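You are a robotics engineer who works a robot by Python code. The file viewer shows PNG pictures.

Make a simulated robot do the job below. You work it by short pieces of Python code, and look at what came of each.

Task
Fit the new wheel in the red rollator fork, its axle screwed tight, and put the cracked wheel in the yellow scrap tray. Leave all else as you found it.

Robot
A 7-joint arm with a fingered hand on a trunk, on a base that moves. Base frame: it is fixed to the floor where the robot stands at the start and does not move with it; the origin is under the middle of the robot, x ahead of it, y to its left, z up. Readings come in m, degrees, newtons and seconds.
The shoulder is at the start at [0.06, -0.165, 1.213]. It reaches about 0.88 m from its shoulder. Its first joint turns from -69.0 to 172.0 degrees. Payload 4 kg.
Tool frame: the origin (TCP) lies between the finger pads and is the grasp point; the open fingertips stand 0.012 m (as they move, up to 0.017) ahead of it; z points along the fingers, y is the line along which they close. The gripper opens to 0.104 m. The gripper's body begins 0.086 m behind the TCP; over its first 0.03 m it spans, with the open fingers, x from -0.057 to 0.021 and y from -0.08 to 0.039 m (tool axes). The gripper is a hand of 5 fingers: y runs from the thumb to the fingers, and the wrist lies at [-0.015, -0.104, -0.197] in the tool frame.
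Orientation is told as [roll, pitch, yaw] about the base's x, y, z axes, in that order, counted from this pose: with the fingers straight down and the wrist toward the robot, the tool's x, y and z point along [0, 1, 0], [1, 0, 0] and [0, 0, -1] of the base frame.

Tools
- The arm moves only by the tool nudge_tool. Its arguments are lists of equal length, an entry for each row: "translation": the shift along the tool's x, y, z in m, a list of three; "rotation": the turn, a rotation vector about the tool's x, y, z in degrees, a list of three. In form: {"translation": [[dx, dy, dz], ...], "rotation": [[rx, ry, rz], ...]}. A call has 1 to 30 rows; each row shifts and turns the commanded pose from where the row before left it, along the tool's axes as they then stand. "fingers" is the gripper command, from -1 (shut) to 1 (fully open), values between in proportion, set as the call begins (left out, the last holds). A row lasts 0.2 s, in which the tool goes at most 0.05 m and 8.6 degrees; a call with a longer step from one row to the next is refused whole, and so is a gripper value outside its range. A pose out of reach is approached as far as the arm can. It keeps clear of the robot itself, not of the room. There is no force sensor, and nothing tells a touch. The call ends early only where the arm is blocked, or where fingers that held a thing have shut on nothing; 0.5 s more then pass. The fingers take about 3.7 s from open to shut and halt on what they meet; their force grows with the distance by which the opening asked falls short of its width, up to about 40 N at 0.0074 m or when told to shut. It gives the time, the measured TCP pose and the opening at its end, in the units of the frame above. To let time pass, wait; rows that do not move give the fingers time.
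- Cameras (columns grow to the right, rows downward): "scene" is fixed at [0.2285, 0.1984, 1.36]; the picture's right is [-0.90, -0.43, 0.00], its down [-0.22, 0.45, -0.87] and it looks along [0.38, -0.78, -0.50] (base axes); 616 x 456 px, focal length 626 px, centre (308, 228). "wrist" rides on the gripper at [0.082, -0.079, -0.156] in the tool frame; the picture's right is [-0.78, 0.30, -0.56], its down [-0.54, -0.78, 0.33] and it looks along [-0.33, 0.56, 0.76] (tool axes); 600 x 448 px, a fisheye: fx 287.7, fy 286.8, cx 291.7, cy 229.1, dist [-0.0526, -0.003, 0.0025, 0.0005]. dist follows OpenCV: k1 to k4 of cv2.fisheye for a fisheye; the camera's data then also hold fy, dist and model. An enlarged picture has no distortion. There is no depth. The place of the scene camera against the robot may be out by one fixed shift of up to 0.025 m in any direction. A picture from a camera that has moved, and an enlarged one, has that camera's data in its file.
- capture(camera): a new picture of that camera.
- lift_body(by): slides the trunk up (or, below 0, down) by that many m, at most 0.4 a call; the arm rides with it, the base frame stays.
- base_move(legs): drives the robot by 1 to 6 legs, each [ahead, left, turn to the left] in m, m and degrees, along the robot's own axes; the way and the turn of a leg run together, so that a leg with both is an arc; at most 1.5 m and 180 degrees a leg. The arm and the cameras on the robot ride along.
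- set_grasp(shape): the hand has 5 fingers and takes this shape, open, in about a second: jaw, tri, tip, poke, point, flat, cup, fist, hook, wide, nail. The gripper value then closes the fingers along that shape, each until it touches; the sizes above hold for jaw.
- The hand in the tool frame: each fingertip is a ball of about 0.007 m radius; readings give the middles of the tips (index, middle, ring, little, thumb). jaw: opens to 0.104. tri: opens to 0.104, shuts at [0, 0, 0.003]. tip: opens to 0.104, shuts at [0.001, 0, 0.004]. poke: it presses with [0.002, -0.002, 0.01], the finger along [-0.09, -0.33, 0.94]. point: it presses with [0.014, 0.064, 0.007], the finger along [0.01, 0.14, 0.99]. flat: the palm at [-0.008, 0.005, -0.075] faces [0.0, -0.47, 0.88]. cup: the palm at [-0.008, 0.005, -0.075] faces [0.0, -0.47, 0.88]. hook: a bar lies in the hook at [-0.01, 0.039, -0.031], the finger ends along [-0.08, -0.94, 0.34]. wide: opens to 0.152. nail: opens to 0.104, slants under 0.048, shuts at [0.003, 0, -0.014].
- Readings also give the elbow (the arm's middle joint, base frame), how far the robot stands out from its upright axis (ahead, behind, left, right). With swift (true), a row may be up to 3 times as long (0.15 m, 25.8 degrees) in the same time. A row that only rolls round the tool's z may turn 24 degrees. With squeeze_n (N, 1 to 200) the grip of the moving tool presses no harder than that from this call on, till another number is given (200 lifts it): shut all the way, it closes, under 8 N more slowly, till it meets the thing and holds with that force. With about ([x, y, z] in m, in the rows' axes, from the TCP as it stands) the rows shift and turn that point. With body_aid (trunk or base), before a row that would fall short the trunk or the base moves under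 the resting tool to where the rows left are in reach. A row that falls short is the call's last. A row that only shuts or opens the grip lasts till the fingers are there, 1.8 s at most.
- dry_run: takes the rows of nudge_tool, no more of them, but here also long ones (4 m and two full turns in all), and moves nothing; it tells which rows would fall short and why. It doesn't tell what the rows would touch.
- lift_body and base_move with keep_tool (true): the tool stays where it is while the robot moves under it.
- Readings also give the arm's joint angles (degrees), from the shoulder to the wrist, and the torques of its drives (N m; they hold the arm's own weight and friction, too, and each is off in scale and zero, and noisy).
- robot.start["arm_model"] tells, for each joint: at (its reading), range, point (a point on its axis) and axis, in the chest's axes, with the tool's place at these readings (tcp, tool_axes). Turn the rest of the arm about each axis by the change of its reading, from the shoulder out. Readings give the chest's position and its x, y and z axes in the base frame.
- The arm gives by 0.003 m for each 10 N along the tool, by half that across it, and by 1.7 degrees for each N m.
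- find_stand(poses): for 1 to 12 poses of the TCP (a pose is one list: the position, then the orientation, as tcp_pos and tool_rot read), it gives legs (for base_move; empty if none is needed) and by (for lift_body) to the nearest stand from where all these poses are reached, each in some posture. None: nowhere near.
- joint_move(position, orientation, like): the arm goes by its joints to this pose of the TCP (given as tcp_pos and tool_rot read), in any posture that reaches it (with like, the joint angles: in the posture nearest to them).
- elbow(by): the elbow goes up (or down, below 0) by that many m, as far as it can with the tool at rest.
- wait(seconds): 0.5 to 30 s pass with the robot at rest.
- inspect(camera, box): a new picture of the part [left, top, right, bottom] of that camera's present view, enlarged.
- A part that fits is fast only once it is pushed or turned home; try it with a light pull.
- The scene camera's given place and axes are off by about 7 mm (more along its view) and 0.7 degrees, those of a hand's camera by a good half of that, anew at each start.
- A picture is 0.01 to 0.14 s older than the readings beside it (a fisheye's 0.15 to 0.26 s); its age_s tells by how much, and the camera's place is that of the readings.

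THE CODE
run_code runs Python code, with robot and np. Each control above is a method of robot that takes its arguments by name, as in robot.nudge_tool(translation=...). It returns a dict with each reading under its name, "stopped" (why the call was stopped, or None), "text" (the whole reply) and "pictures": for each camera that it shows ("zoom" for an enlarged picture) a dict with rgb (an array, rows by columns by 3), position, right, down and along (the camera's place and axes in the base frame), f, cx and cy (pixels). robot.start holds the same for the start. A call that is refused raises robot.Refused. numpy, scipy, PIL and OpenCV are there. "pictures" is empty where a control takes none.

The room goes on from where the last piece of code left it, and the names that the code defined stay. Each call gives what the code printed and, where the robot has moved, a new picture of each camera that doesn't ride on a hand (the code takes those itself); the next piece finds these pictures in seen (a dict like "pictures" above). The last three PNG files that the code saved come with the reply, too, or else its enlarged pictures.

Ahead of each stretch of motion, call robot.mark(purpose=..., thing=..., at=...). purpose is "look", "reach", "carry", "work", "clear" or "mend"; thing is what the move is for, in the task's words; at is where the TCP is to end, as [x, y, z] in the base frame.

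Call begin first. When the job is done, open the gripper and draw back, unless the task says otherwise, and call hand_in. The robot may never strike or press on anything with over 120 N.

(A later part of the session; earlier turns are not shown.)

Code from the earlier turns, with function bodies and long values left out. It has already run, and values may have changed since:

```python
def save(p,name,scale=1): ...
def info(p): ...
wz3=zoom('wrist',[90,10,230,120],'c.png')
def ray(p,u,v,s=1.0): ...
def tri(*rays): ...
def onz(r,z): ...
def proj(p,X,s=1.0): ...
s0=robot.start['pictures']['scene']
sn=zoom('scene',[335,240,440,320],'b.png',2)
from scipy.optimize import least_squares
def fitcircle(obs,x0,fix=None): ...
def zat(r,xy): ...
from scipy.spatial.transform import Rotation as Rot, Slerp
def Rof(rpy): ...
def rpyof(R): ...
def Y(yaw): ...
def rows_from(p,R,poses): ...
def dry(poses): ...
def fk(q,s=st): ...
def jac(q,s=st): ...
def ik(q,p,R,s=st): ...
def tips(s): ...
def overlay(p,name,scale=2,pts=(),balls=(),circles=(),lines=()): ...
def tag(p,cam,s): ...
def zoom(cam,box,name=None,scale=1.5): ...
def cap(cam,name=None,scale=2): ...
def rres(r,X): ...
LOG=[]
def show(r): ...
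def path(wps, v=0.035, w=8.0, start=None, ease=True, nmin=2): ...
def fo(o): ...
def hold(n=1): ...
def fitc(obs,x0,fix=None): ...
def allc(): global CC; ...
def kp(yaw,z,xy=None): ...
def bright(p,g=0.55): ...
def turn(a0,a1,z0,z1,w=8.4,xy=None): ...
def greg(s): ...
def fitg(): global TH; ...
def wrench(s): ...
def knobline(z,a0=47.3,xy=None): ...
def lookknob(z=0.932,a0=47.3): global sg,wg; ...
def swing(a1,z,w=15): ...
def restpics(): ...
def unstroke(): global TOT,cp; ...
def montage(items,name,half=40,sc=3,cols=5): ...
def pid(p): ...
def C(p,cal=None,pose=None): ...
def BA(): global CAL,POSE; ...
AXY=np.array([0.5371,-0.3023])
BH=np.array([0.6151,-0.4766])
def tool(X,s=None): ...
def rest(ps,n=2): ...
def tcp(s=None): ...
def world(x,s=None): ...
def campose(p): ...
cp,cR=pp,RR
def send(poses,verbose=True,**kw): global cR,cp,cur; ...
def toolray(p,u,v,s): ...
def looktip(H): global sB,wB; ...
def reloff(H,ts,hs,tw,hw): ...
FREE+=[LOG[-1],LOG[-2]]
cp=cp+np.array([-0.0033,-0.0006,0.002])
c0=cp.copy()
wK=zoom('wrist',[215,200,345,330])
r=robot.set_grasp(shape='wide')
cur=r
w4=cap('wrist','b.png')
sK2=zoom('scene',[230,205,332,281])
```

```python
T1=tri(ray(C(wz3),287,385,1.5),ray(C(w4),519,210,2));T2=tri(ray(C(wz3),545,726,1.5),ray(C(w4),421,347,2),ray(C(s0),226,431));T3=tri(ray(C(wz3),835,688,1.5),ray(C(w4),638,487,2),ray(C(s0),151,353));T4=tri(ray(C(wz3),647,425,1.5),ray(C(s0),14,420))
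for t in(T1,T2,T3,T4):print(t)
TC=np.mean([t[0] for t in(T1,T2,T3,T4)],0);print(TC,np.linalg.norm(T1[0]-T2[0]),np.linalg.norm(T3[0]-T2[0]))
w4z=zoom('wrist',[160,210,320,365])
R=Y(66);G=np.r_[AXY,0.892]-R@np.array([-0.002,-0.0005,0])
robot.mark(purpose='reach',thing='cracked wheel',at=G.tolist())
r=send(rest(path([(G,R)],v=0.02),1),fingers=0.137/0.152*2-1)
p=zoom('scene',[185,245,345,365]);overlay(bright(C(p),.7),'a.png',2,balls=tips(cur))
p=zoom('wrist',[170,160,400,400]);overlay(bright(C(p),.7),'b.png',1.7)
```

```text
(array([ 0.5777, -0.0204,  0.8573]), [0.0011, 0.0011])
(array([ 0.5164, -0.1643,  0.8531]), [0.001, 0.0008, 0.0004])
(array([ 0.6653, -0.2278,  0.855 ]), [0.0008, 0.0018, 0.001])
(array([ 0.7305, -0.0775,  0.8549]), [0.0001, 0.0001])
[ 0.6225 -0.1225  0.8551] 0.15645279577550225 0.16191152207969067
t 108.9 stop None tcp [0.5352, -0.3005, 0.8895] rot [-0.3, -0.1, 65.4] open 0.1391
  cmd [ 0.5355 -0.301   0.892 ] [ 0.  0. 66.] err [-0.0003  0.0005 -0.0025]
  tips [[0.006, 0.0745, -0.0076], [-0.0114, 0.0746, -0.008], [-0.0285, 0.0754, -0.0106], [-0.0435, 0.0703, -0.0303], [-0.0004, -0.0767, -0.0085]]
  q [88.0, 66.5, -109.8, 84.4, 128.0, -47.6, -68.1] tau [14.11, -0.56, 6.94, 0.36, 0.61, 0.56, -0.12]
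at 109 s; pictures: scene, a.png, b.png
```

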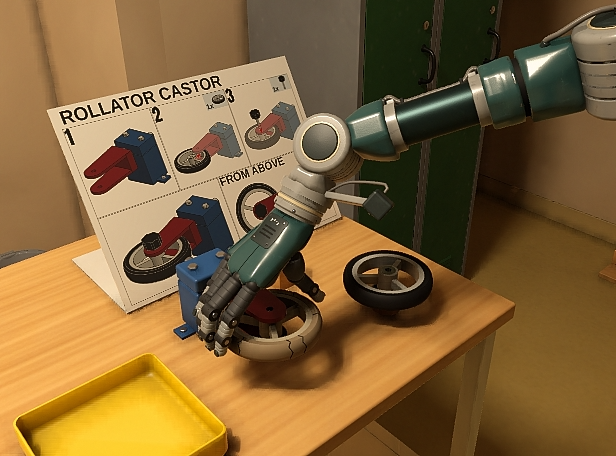

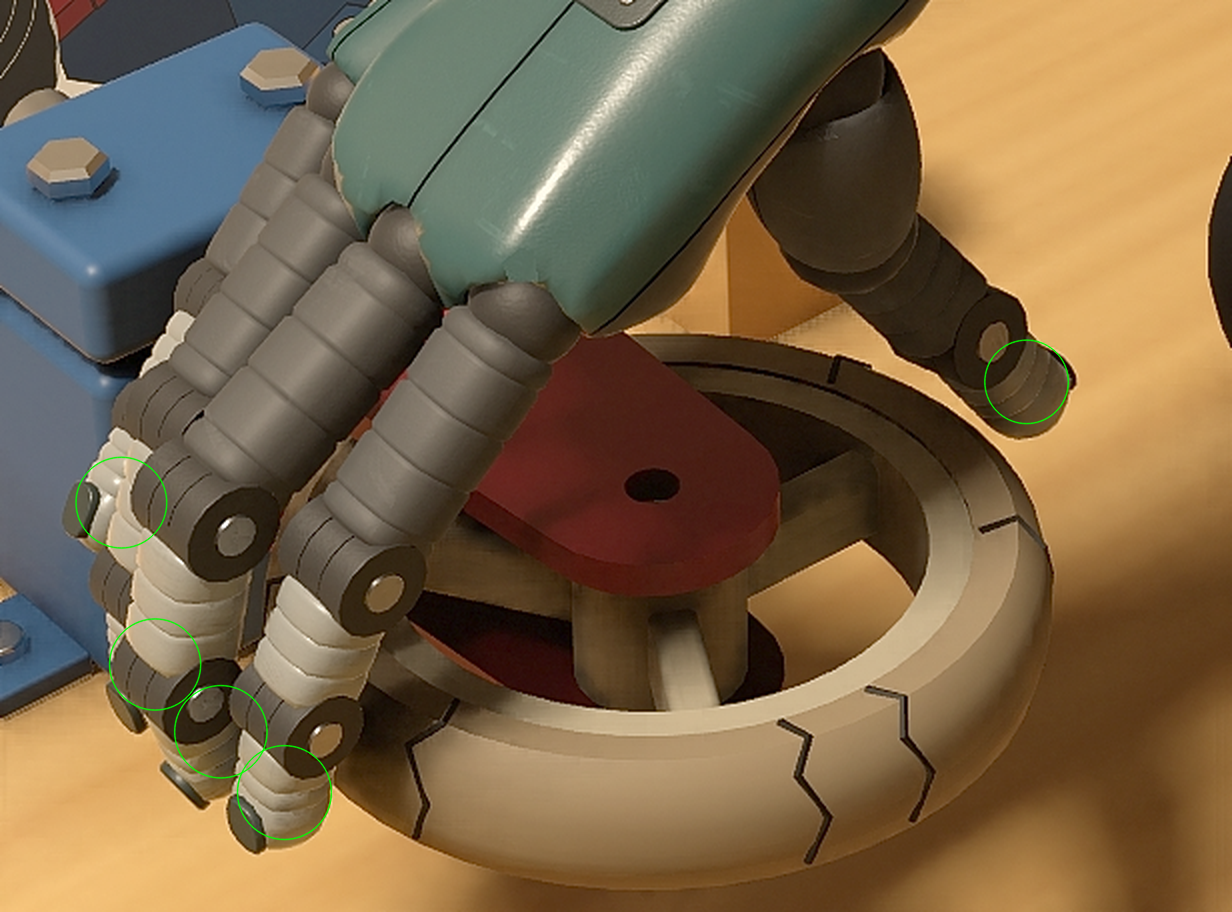

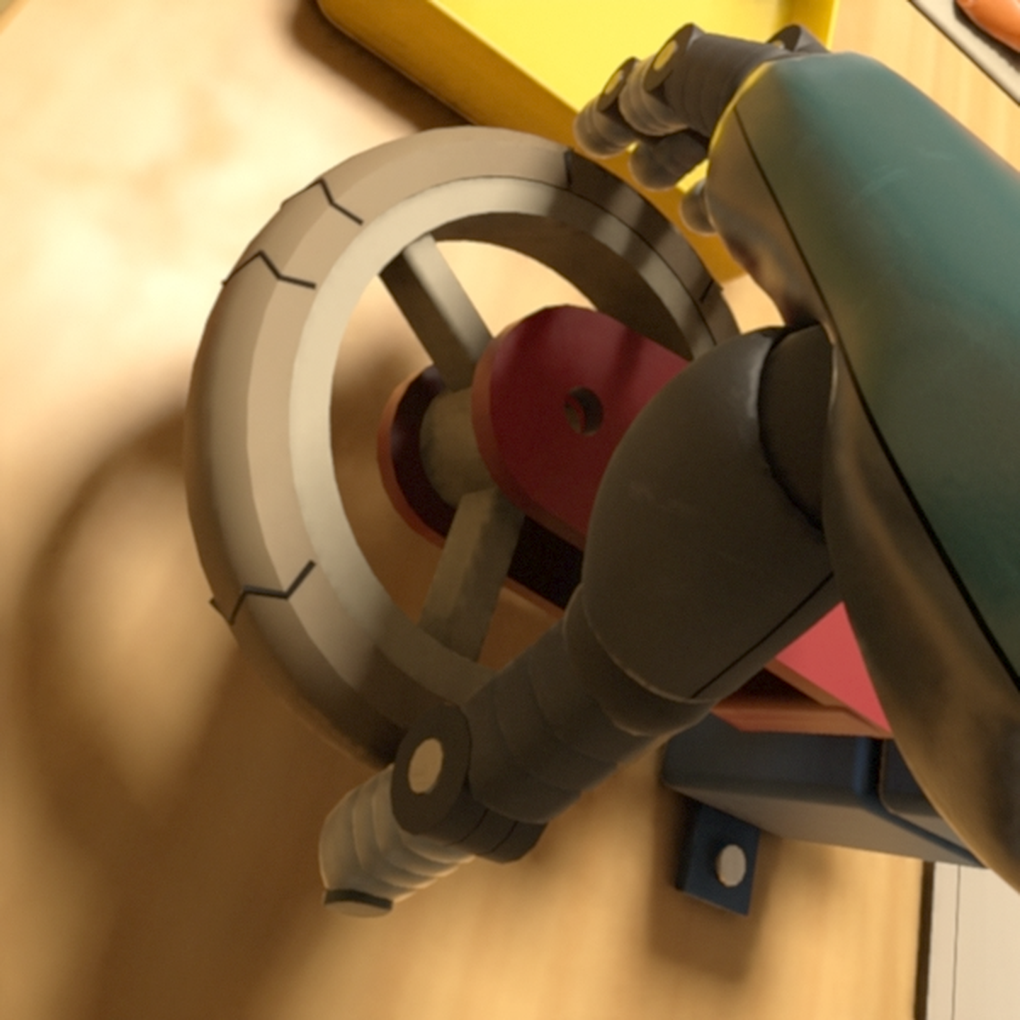

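```python
wW0=p;sW0=zoom('scene',[210,270,332,370])
r=send([(cp+[0,0,-0.003],cR)]*6,fingers=0.110/0.152*2-1,squeeze_n=15);wrench(r)
print(campose(cap('wrist'))[0])
p=zoom('scene',[185,245,345,365]);overlay(bright(C(p),.7),'a.png',2,balls=tips(cur),circles=[CC['oldrim']])
p=zoom('wrist',[170,160,400,400]);overlay(bright(C(p),.7),'b.png',1.7);wW1=p;sW1=zoom('scene',[210,270,332,370])
```

```text
t 110.7 stop None tcp [0.5358, -0.301, 0.887] rot [-0.3, -0.2, 65.5] open 0.1214
  cmd [ 0.5355 -0.301   0.889 ] [ 0.  0. 66.] err [ 0.0003  0.     -0.002 ]
  tips [[0.007, 0.0665, -0.0021], [-0.0105, 0.064, 0.0001], [-0.0284, 0.0613, -0.0005], [-0.0434, 0.0576, -0.0187], [0.0007, -0.0707, -0.0055]]
  q [87.6, 66.3, -109.5, 84.0, 128.4, -47.6, -68.6] tau [14.4, -0.26, 6.09, 0.16, 0.37, 0.6, -0.11]
dtau [-0.36 -0.46 -0.93 -0.2  -0.17  0.13 -0.03] F on world [ 1.5  0.2 -2.9] tool [-1.3  0.8  2.9] M [0.04 0.13 0.06] sd [1.78 0.69 0.93 0.22 0.34 0.2 ]
[ 0.5353 -0.3005  0.8875]
at 111 s; pictures: scene, a.png, b.png
```

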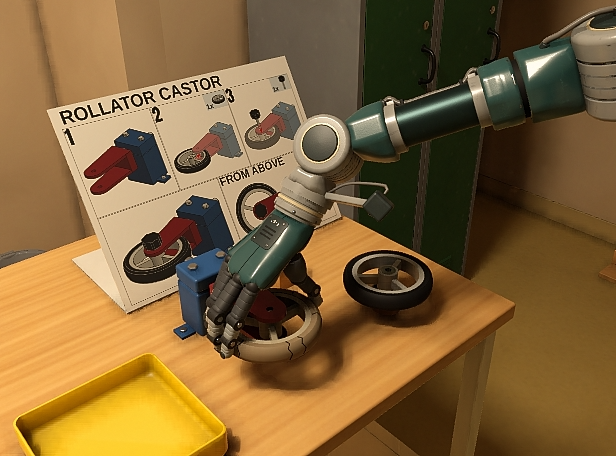

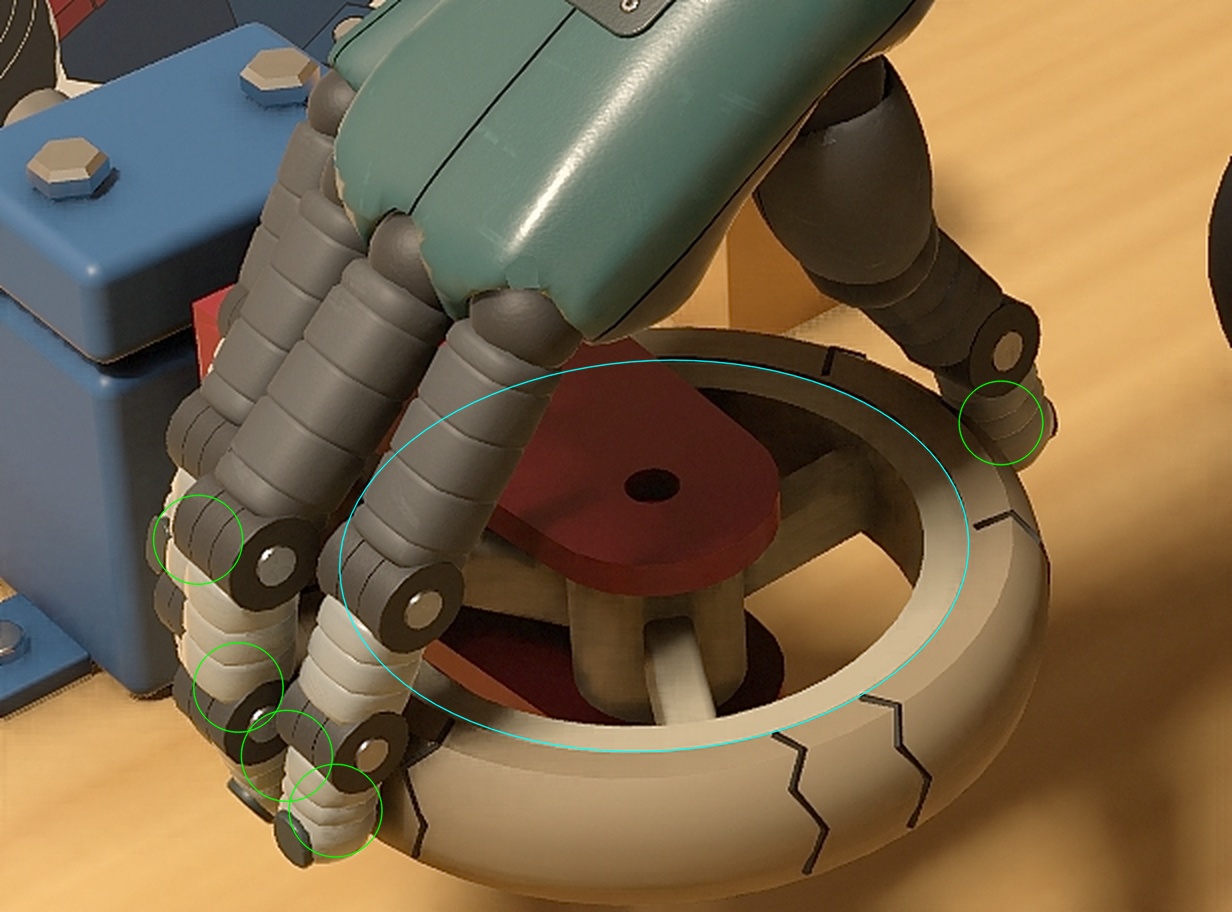

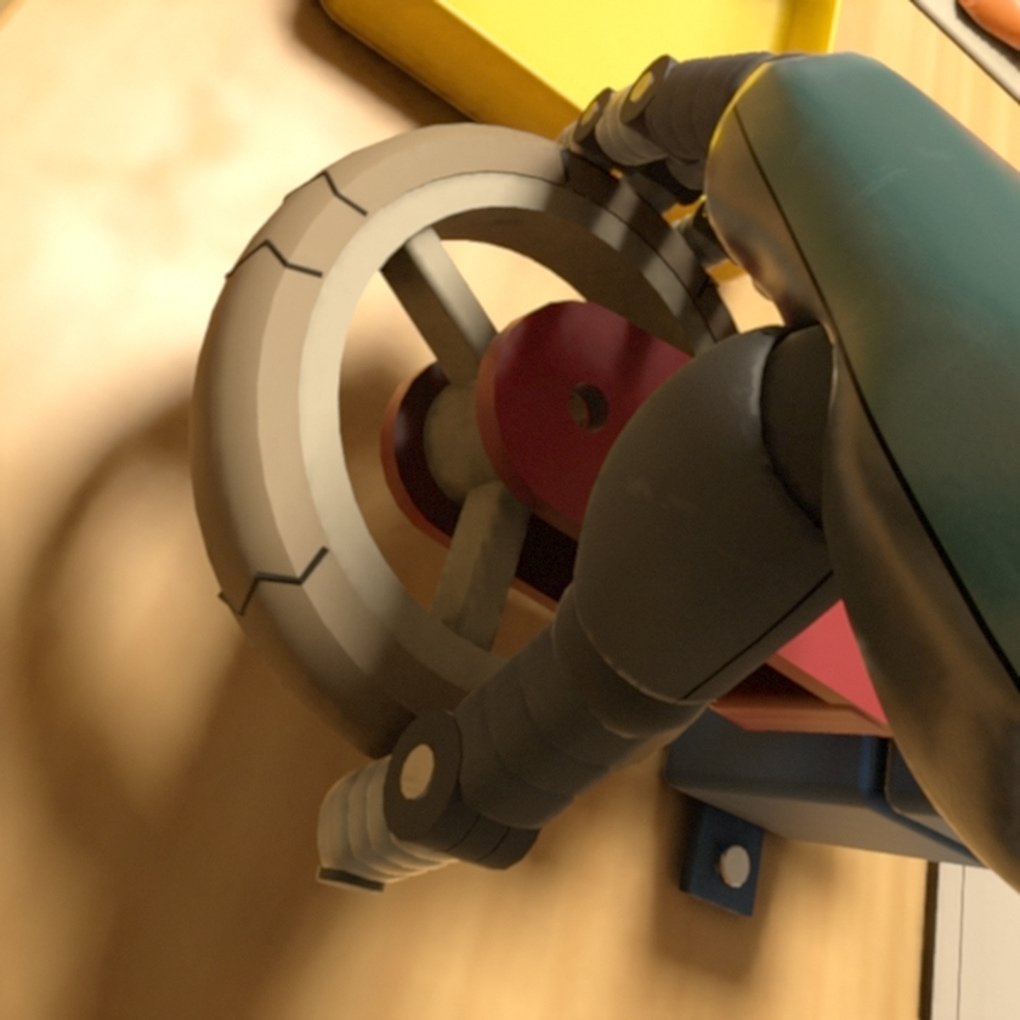

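```python
GW=tcp();U=np.array([np.cos(np.radians(156.3)),np.sin(np.radians(156.3)),0])
cp=cp+[0,0.0002,-0.0017]
c0=cp.copy()
robot.mark(purpose='carry',thing='cracked wheel (out of the fork, to the scrap tray)',at=[0.62,-0.121,0.84])
r=send([(c0+U*d+[0,0,0.0012],cR) for d in (0.002,0.008,0.018,0.03,0.044,0.058,0.072,0.086,0.096)]);wrench(r)
p=zoom('scene',[200,260,420,425]);overlay(bright(C(p),.7),'a.png',2)
p=zoom('wrist',[170,160,400,400]);overlay(bright(C(p),.7),'b.png',1.7);wW2=p
```

```text
t 112.9 stop None tcp [0.4477, -0.2602, 0.8905] rot [-0.3, -0.2, 65.5] open 0.1181
  cmd [ 0.4476 -0.2622  0.8885] [ 0.  0. 66.] err [0.0001 0.002  0.002 ]
  tips [[0.0063, 0.0645, -0.0005], [-0.0111, 0.0631, 0.0023], [-0.0276, 0.0601, 0.0005], [-0.0434, 0.0576, -0.0187], [0.0004, -0.0715, -0.0038]]
  q [88.9, 77.7, -111.5, 107.2, 113.7, -40.8, -53.5] tau [12.14, 0.2, 7.42, 1.59, 0.52, 0.69, -0.02]
dtau [1.   0.29 0.64 0.25 0.09 0.05 0.06] F on world [-1.3 -0.   2.7] tool [ 1.2 -0.5 -2.8] M [-0.18 -0.17 -0.17] sd [1.57 0.86 0.96 0.23 0.3  0.18]
at 113 s; pictures: scene, a.png, b.png
```

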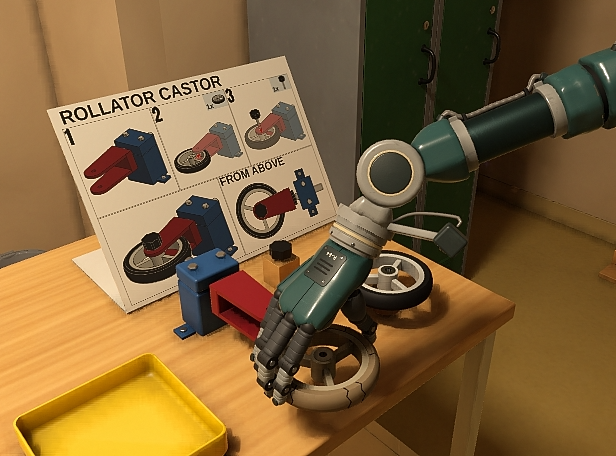

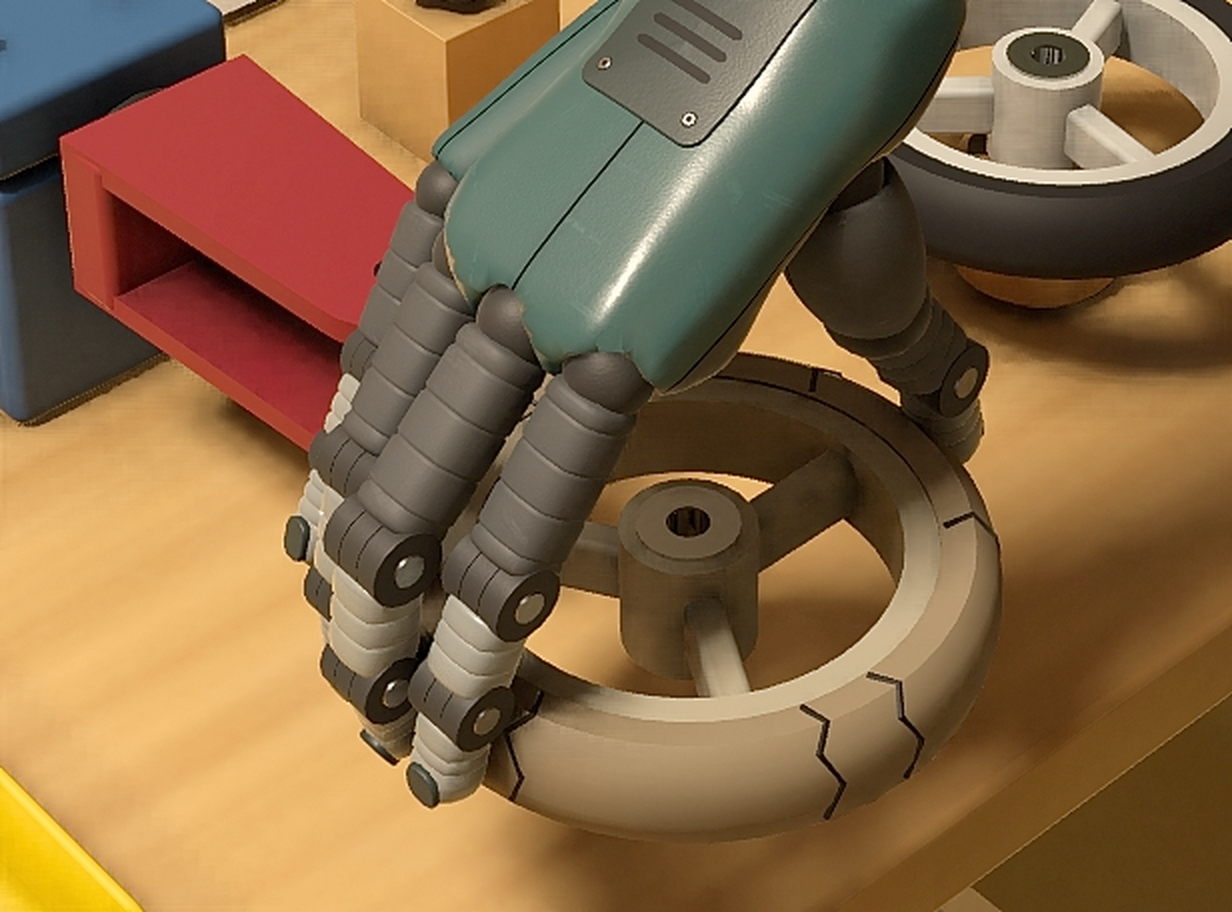

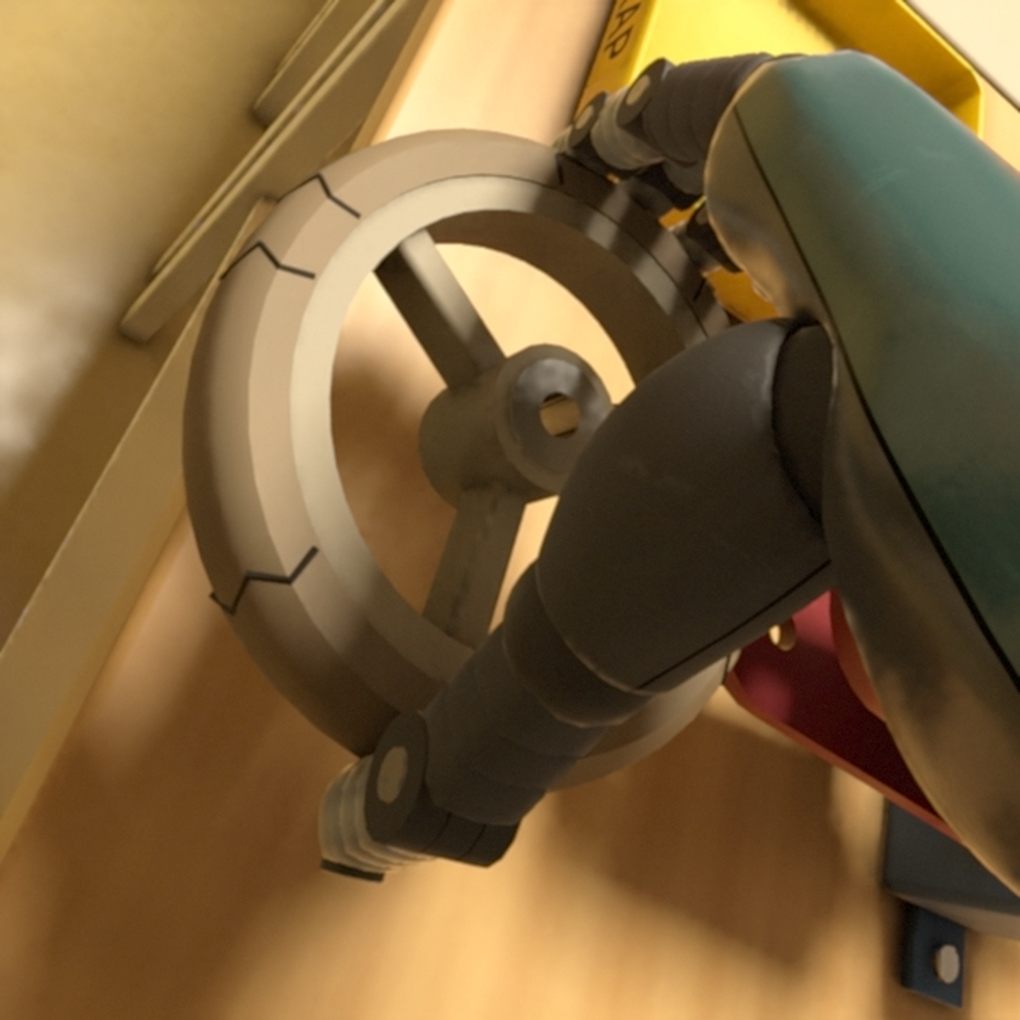

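```python
cp=cp+[0,0.001,0.001]
R=Y(35);TG=np.r_[TC[:2],0]+0.002*U-R@np.array([-0.002,-0.002,0])
robot.mark(purpose='carry',thing='cracked wheel (into the scrap tray)',at=(TG+[0,0,0.84]).tolist())
ps=path([([0.455,-0.225,0.90],Y(61)),([0.49,-0.175,0.905],Y(53)),([0.555,-0.135,0.905],Y(42)),(TG+[-0.01,-0.002,0.897],Y(36)),(TG+[0,0,0.882],R)],v=0.028)
ps+=[(TG+[0,0,z],R) for z in(0.873,0.863,0.854,0.847,0.843,0.841)]
r=send(rest(ps,1));wrench(r)
p=zoom('scene',[0,290,240,456]);overlay(bright(C(p),.9),'a.png',2)
p=zoom('wrist',[140,130,400,400]);overlay(bright(C(p),.8),'b.png',1.7)
```

```text
t 116.6 stop None tcp [0.6229, -0.1194, 0.8415] rot [0.1, -0.5, 35.1] open 0.1179
  cmd [ 0.6211 -0.1189  0.841 ] [ 0.  0. 35.] err [ 0.0018 -0.0005  0.0005]
  tips [[0.0051, 0.0649, -0.0007], [-0.0111, 0.0631, 0.0023], [-0.0281, 0.06, 0.0013], [-0.0434, 0.0576, -0.0187], [0.0004, -0.0715, -0.0038]]
  q [87.1, 40.8, -116.8, 85.0, 75.9, -24.9, 20.6] tau [20.61, -0.24, 7.39, 0.34, -0.17, 1.04, -0.06]
dtau [ 1.53 -0.22  0.57  0.14 -0.12  0.13  0.02] F on world [-1.4  0.6  2.2] tool [ 1.2 -0.8 -2.2] M [-0.3  -0.39 -0.31] sd [1.63 0.98 1.02 0.21 0.35 0.22]
at 117 s; pictures: scene, a.png, b.png
```

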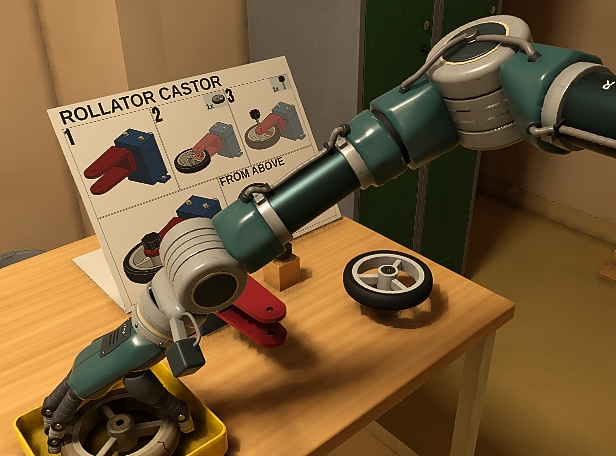

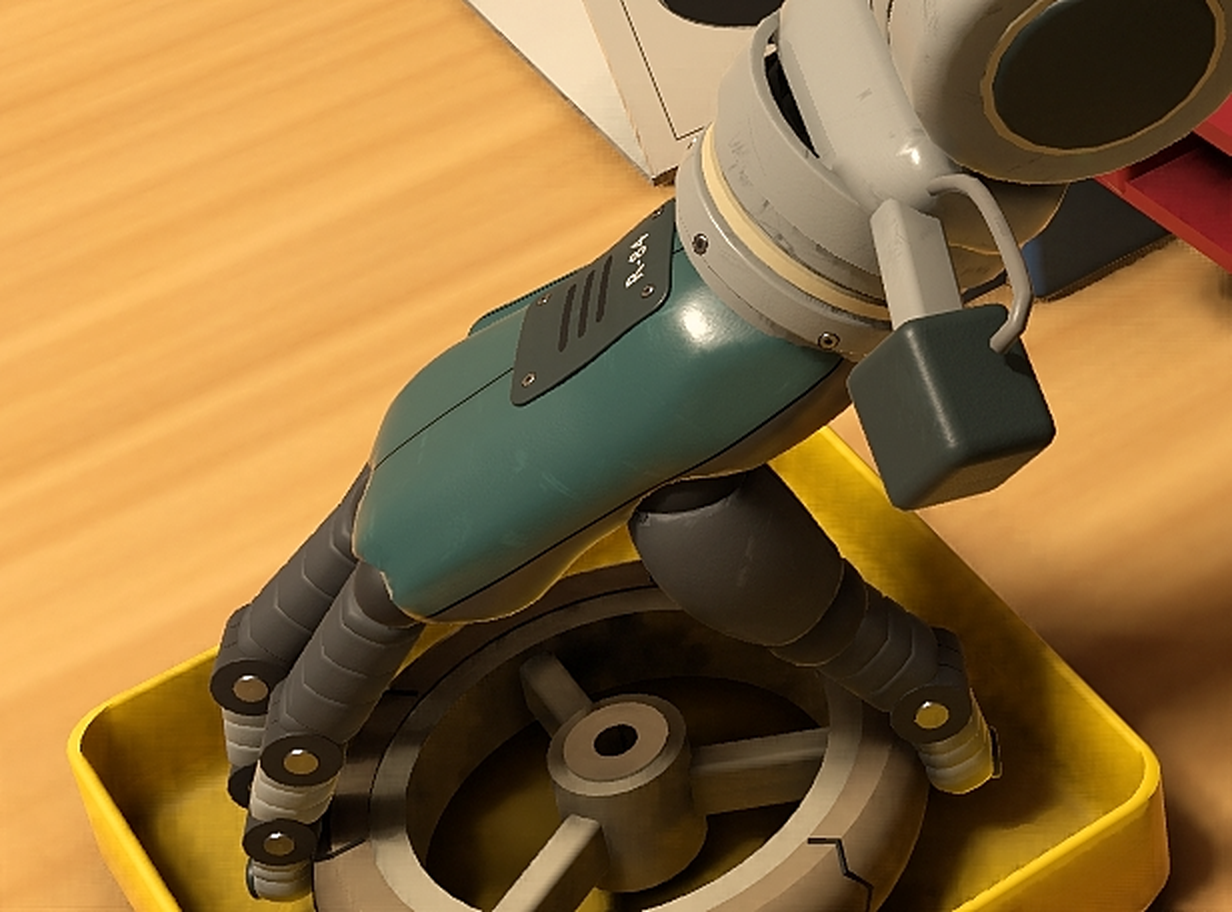

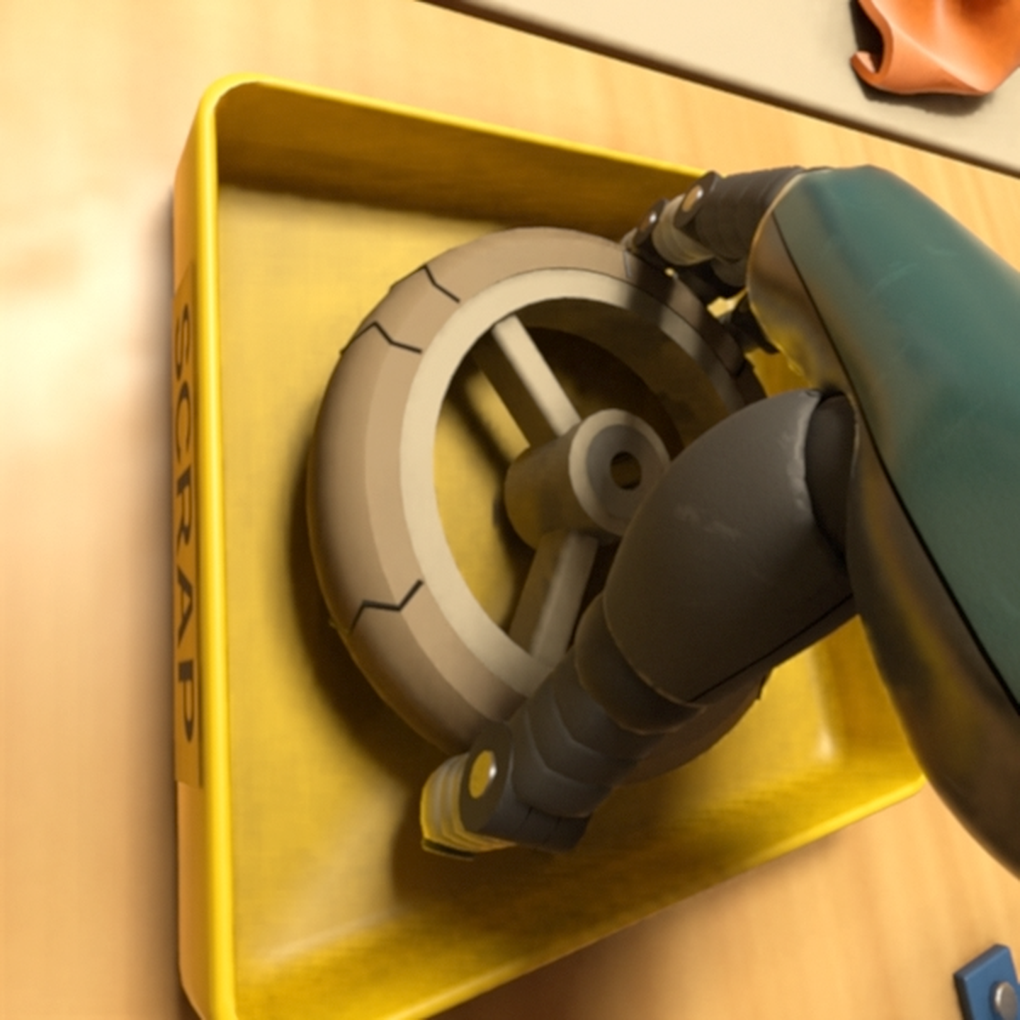

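```python
def fw(o): return float(o/0.152*2-1)
r=send([(cp+[0,0,-0.002],cR)]);wrench(r)
sF=zoom('scene',[200,275,302,351])
robot.mark(purpose='clear',thing='cracked wheel',at=(cp+[0,0,0.06]).tolist())
r=send(hold(1),fingers=fw(0.134));FREE.append(r)
NW=np.array([0.4493,-0.4824]);R=Y(66);G=np.r_[NW,0.8665]-R@np.array([-0.002,-0.0015,0])
r=send(path([(cp+[0,0,0.05],cR)],v=0.025),verbose=False)
robot.mark(purpose='reach',thing='new wheel',at=G.tolist())
r=send(rest(path([([0.605,-0.15,0.935],Y(38)),([0.57,-0.22,0.955],Y(44)),([0.49,-0.40,0.955],Y(59)),(G+[0.005,0.012,0.07],Y(65)),(G+[0,0,0.04],R)],v=0.04),1),fingers=fw(0.142))
FREE.append(r)
wN=zoom('wrist',[160,180,380,400]);overlay(C(wN),'a.png',1.7,circles=[CC['newrim'],CC['newbore']]);print(campose(wN)[0])
sF=zoom('scene',[200,270,302,346]);overlay(bright(C(sF),.7),'b.png',2,circles=[[*AXY,0.9116,0.0044],[*AXY,0.875,0.004]])
```

```text
t 117.0 stop None tcp [0.6218, -0.1193, 0.8389] rot [0.1, -0.5, 35.1] open 0.1179
  cmd [ 0.6211 -0.1189  0.839 ] [ 0.  0. 35.] err [ 0.0007 -0.0004 -0.0001]
  tips [[0.0051, 0.0649, -0.0007], [-0.0111, 0.0631, 0.0023], [-0.0281, 0.06, 0.0013], [-0.0434, 0.0576, -0.0187], [0.0004, -0.0715, -0.0038]]
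  q [86.8, 40.7, -116.8, 84.9, 75.6, -24.8, 20.8] tau [20.32, -0.58, 7.59, -0.28, -0.17, 1.14, -0.04]
dtau [ 1.25 -0.59  0.79 -0.5  -0.12  0.23  0.04] F on world [2.5 1.3 0.5] tool [-0.4  2.8 -0.4] M [-0.25  0.14 -0.11] sd [1.63 0.98 1.02 0.21 0.35 0.22]
t 118.4 stop None tcp [0.6215, -0.1194, 0.8389] rot [0.1, -0.5, 35.1] open 0.1342
  cmd [ 0.6211 -0.1189  0.839 ] [ 0.  0. 35.] err [ 0.0004 -0.0005 -0.0001]
  tips [[0.0065, 0.073, -0.0052], [-0.0117, 0.0734, -0.0059], [-0.0279, 0.0747, -0.0086], [-0.0427, 0.0715, -0.0298], [-0.0003, -0.075, -0.007]]
  q [86.8, 40.7, -116.7, 84.9, 75.5, -24.8, 20.9] tau [19.06, -0.37, 6.46, 0.01, -0.11, 0.93, -0.09]
t 122.5 stop None tcp [0.448, -0.4806, 0.9052] rot [0.1, -0.2, 65.8] open 0.1422
  cmd [ 0.4481 -0.4802  0.9065] [ 0.  0. 66.] err [-0.0001 -0.0004 -0.0013]
  tips [[0.0063, 0.0785, -0.0098], [-0.011, 0.0777, -0.0087], [-0.0277, 0.0794, -0.0132], [-0.0435, 0.0719, -0.0312], [0.0008, -0.0791, -0.0104]]
  q [86.7, 82.5, -106.8, 72.0, 135.6, -67.1, -92.0] tau [9.91, 0.06, 6.36, -0.42, 0.66, 0.28, -0.08]
[ 0.4473 -0.481   0.9044]
at 123 s; pictures: scene, a.png, b.png
```

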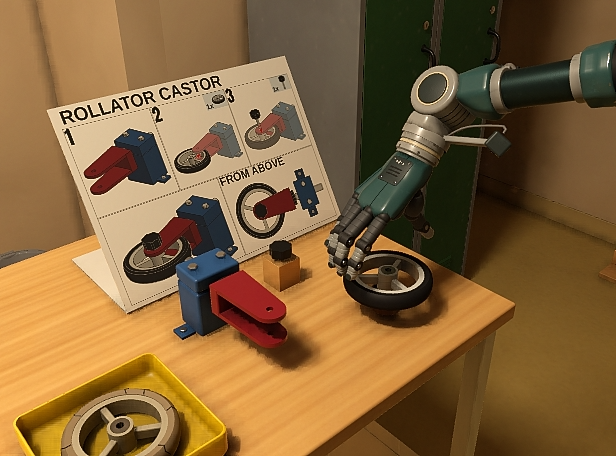

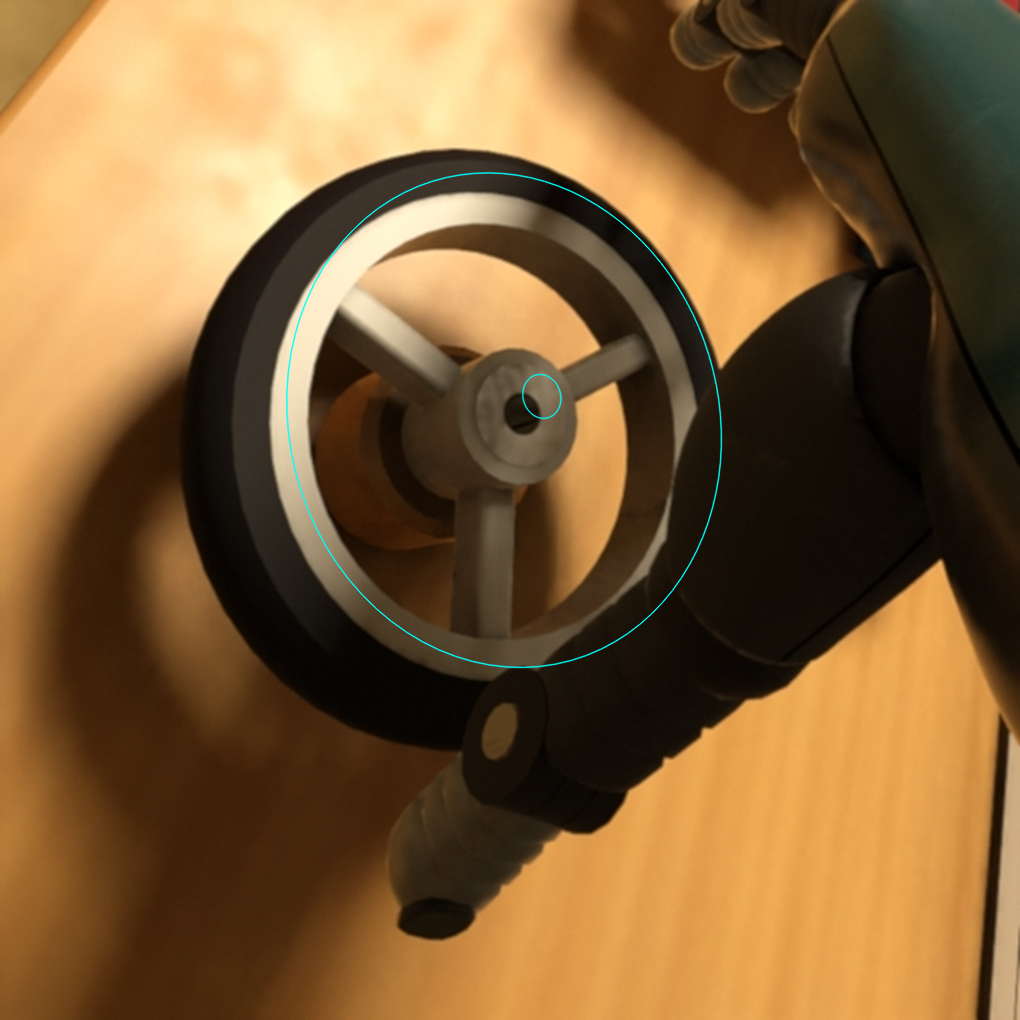

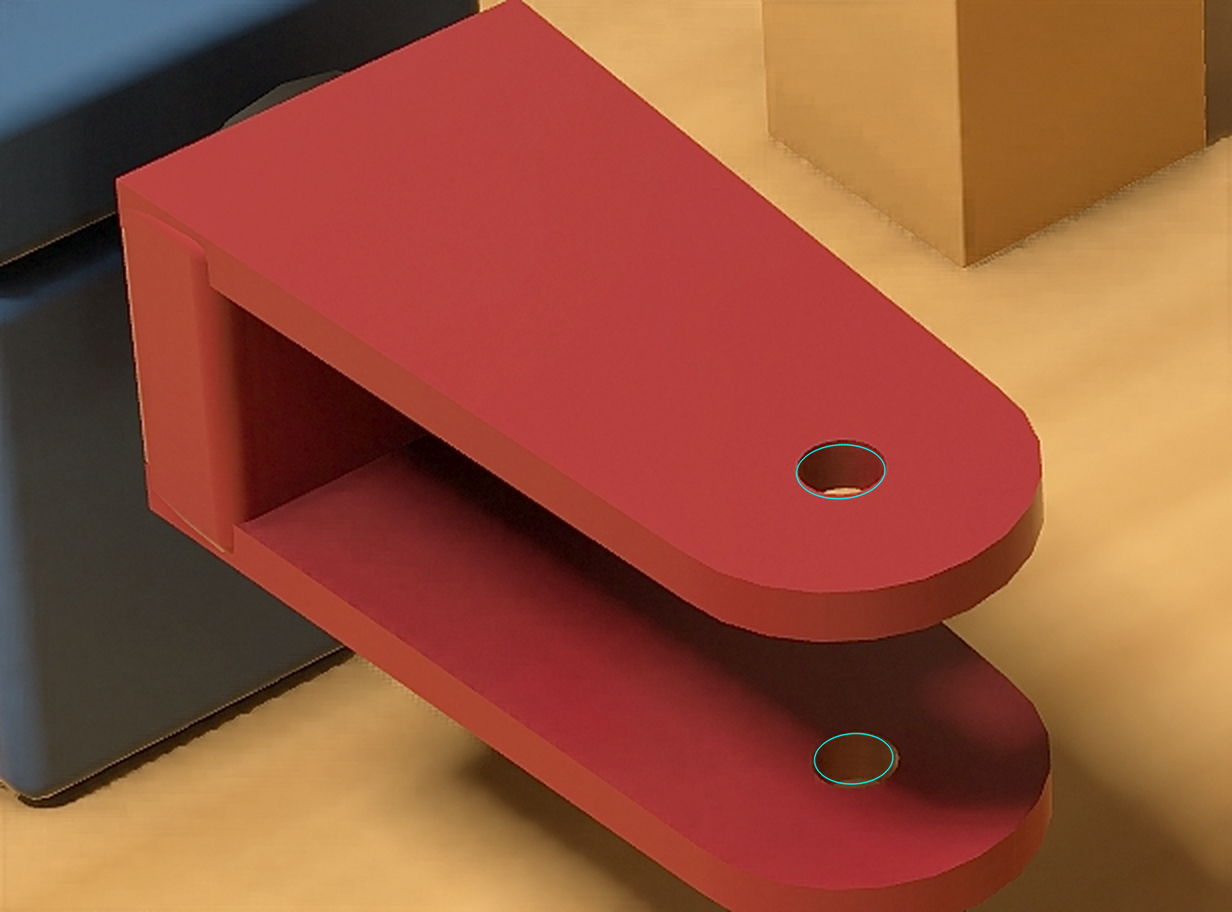

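```python
from scipy.ndimage import map_coordinates, gaussian_filter1d
def frame(x):
    R=Rot.from_rotvec([x[3],x[4],0]).as_matrix();return x[:3],R
def ring(x,r,dz=0,n=90):
    c,R=frame(x);a=np.linspace(0,2*np.pi,n)
    return c+np.c_[r*np.cos(a),r*np.sin(a),dz+0*a]@R.T
def rimedges(p,x,r=0.0497,w=0.004,thr=0.45):
    g=np.log(p['rgb'].astype(float).mean(2)+6);c,R=frame(x);out=[]
    rr=np.linspace(r-w,r+w,81)
    for a in np.radians(np.arange(0,360,3)):
        X=c+np.outer(rr,R@[np.cos(a),np.sin(a),0]);uv=proj(p,X)
        if uv.min()<2 or uv[:,0].max()>g.shape[1]-3 or uv[:,1].max()>g.shape[0]-3: continue
        v=map_coordinates(g,[uv[:,1],uv[:,0]],order=1);lin=np.exp(v)
        d=gaussian_filter1d(lin,2,order=1);i=np.argmin(d[8:-8])+8
        if v[i-8]-v[i+8]>thr: out.append(uv[i])
    return np.array(out)
def fitwheel(ps,x0,fixz=False,fixtilt=False,it=3,r=0.0497,ws=(0.005,0.0025,0.002)):
    x=np.array(x0,float)
    for w in ws:
        E=[rimedges(p,x,r,w) for p in ps]
        rays=[ray(p,*uv) for p,e in zip(ps,E) for uv in e]
        O=np.array([a for a,b in rays]);D=np.array([b for a,b in rays])
        def f(y):
            c,R=frame(y);n=R[:,2];t=((c-O)@n)/(D@n)
            return np.r_[np.linalg.norm(O+D*t[:,None]-c,axis=1)-r,(y[2]-x0[2])*(300 if fixz else 0),(y[3:]-np.array(x0[3:]))*(30 if fixtilt else 0)]
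        free=[0,1]+([] if fixz else [2])+([] if fixtilt else [3,4])
        def g(z):
            y=x.copy();y[free]=z;return f(y)
        s=least_squares(g,x[free],loss='cauchy',f_scale=w/12,x_scale=np.array([1,1,1,20,20])[free]*1e-3);x[free]=s.x
    print('wheel',x[:3],'tilt',np.degrees(x[3:]).round(2),'n',[len(e) for e in E],'inl',int((abs(s.fun)<0.0003).sum()),'med',np.median(abs(s.fun)).round(5))
    return x
sN=zoom('scene',[335,240,440,320])
xs0=fitwheel([C(sn)],[*NW,0.8795,0,0],fixz=True)
xs=fitwheel([C(sN)],[*NW,0.8795,0,0],fixz=True)
xs=fitwheel([C(sN)],[*NW,0.8795,0,0])
X=onz(ray(C(wN),522,413,1.7),0.8843)
xw=fitwheel([C(wN)],[*X[:2],0.8795,0,0],fixz=True)
xw=fitwheel([C(wN)],xw)
overlay(bright(C(wN),.7),'a.png',1.7,lines=[ring(xw,.0497),ring(xw,.0044,.005)])
Q=onz(ray(C(sF),850,592,2),0.912)
for v,u in((641,852),(888,863)): print(zat(ray(C(sF),u,v,2),Q[:2]))
print(onz(ray(C(sF),841,468,2),0.912),zat(ray(C(sF),856,760,2),onz(ray(C(sF),841,468,2),0.912)[:2]))
```

```text
wheel [ 0.4494 -0.4826  0.8795] tilt [0.44 0.18] n [120] inl 117 med 8e-05
wheel [ 0.4493 -0.4827  0.8795] tilt [0.45 0.18] n [97] inl 99 med 7e-05
wheel [ 0.4486 -0.4803  0.8812] tilt [0.61 0.19] n [97] inl 99 med 6e-05
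wheel [ 0.4464 -0.4869  0.8795] tilt [-2.56  2.1 ] n [85] inl 61 med 0.00014
wheel [ 0.4486 -0.4847  0.8727] tilt [-0.13  0.45] n [92] inl 90 med 5e-05
[ 0.5267 -0.2853  0.906 ]
[ 0.5267 -0.2853  0.8747]
[ 0.537  -0.3023  0.912 ] [ 0.5369 -0.3024  0.8748]
at 123 s; pictures: a.png
```

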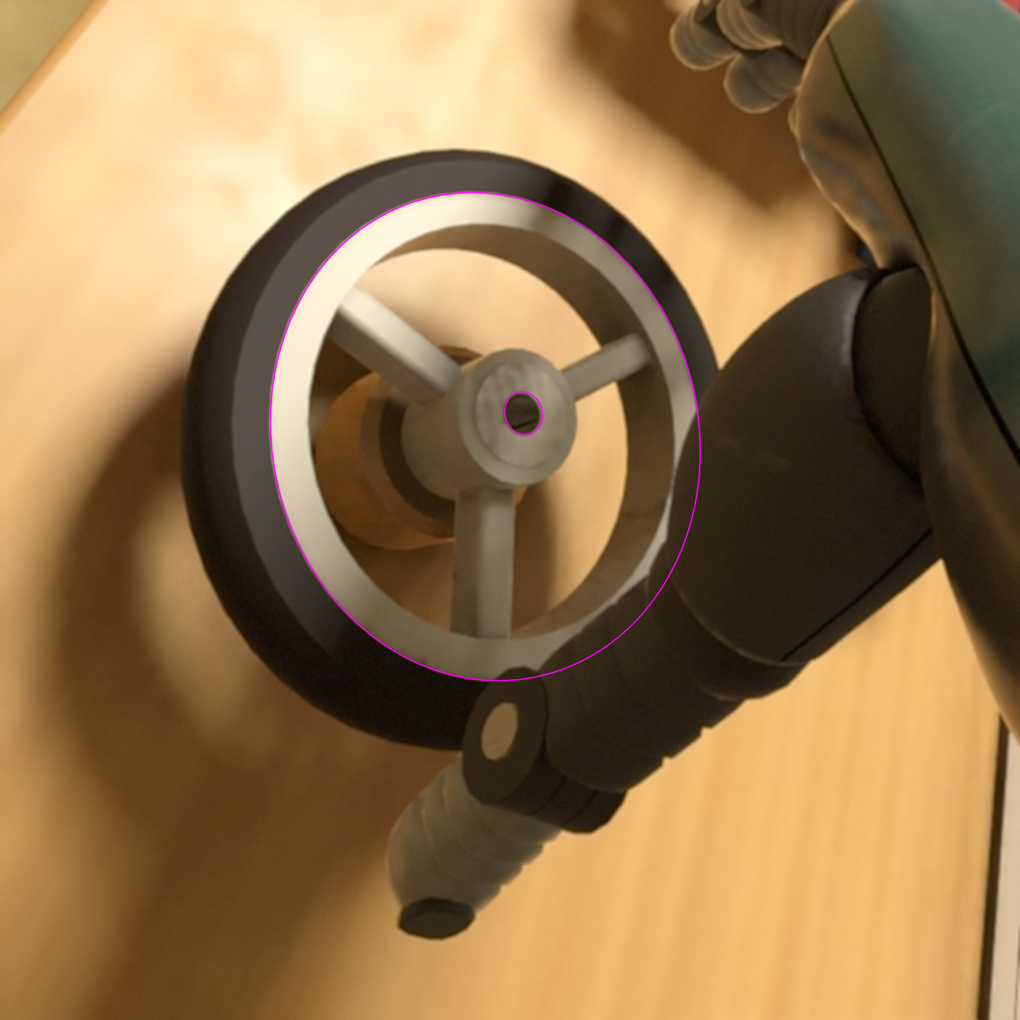

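```python
cp=cp+[-0.0003,-0.0005,-0.0012]
r=send(rest([(G+[0,0,dz],R) for dz in (0.03,0.018,0.008,0.002,0)],1),fingers=fw(0.137));FREE.append(r)
wN=zoom('wrist',[170,160,400,400]);pp,RR=campose(wN);print(pp)
xw=fitwheel([C(wN)],[*NW,0.8795,0,0]);xw=fitwheel([C(wN)],xw);print('in tool',RR.T@(xw[:3]-pp))
overlay(bright(C(wN),.7),'a.png',1.7,lines=[ring(xw,.0497),ring(xw,.0044,.005)])
p=zoom('scene',[315,215,465,327]);overlay(bright(C(p),.7),'b.png',2,balls=tips(cur))
```

```text
t 124.0 stop None tcp [0.4489, -0.4796, 0.8677] rot [0.2, -0.1, 65.7] open 0.1391
  cmd [ 0.4481 -0.4802  0.8665] [ 0.  0. 66.] err [0.0008 0.0006 0.0012]
  tips [[0.0054, 0.0751, -0.0074], [-0.0107, 0.0762, -0.0071], [-0.028, 0.0757, -0.0095], [-0.0434, 0.0694, -0.0288], [-0.0003, -0.077, -0.0089]]
  q [81.1, 79.8, -107.4, 69.3, 139.5, -63.0, -96.5] tau [10.27, 2.01, 5.86, 0.11, 0.71, 0.19, -0.07]
[ 0.4494 -0.4786  0.8672]
wheel [ 0.4492 -0.4841  0.8814] tilt [ 5.08 -2.58] n [75] inl 75 med 5e-05
wheel [ 0.4492 -0.4841  0.8815] tilt [ 4.99 -2.58] n [75] inl 75 med 5e-05
in tool [-0.002  -0.0051 -0.0143]
at 124 s; pictures: scene, a.png, b.png
```

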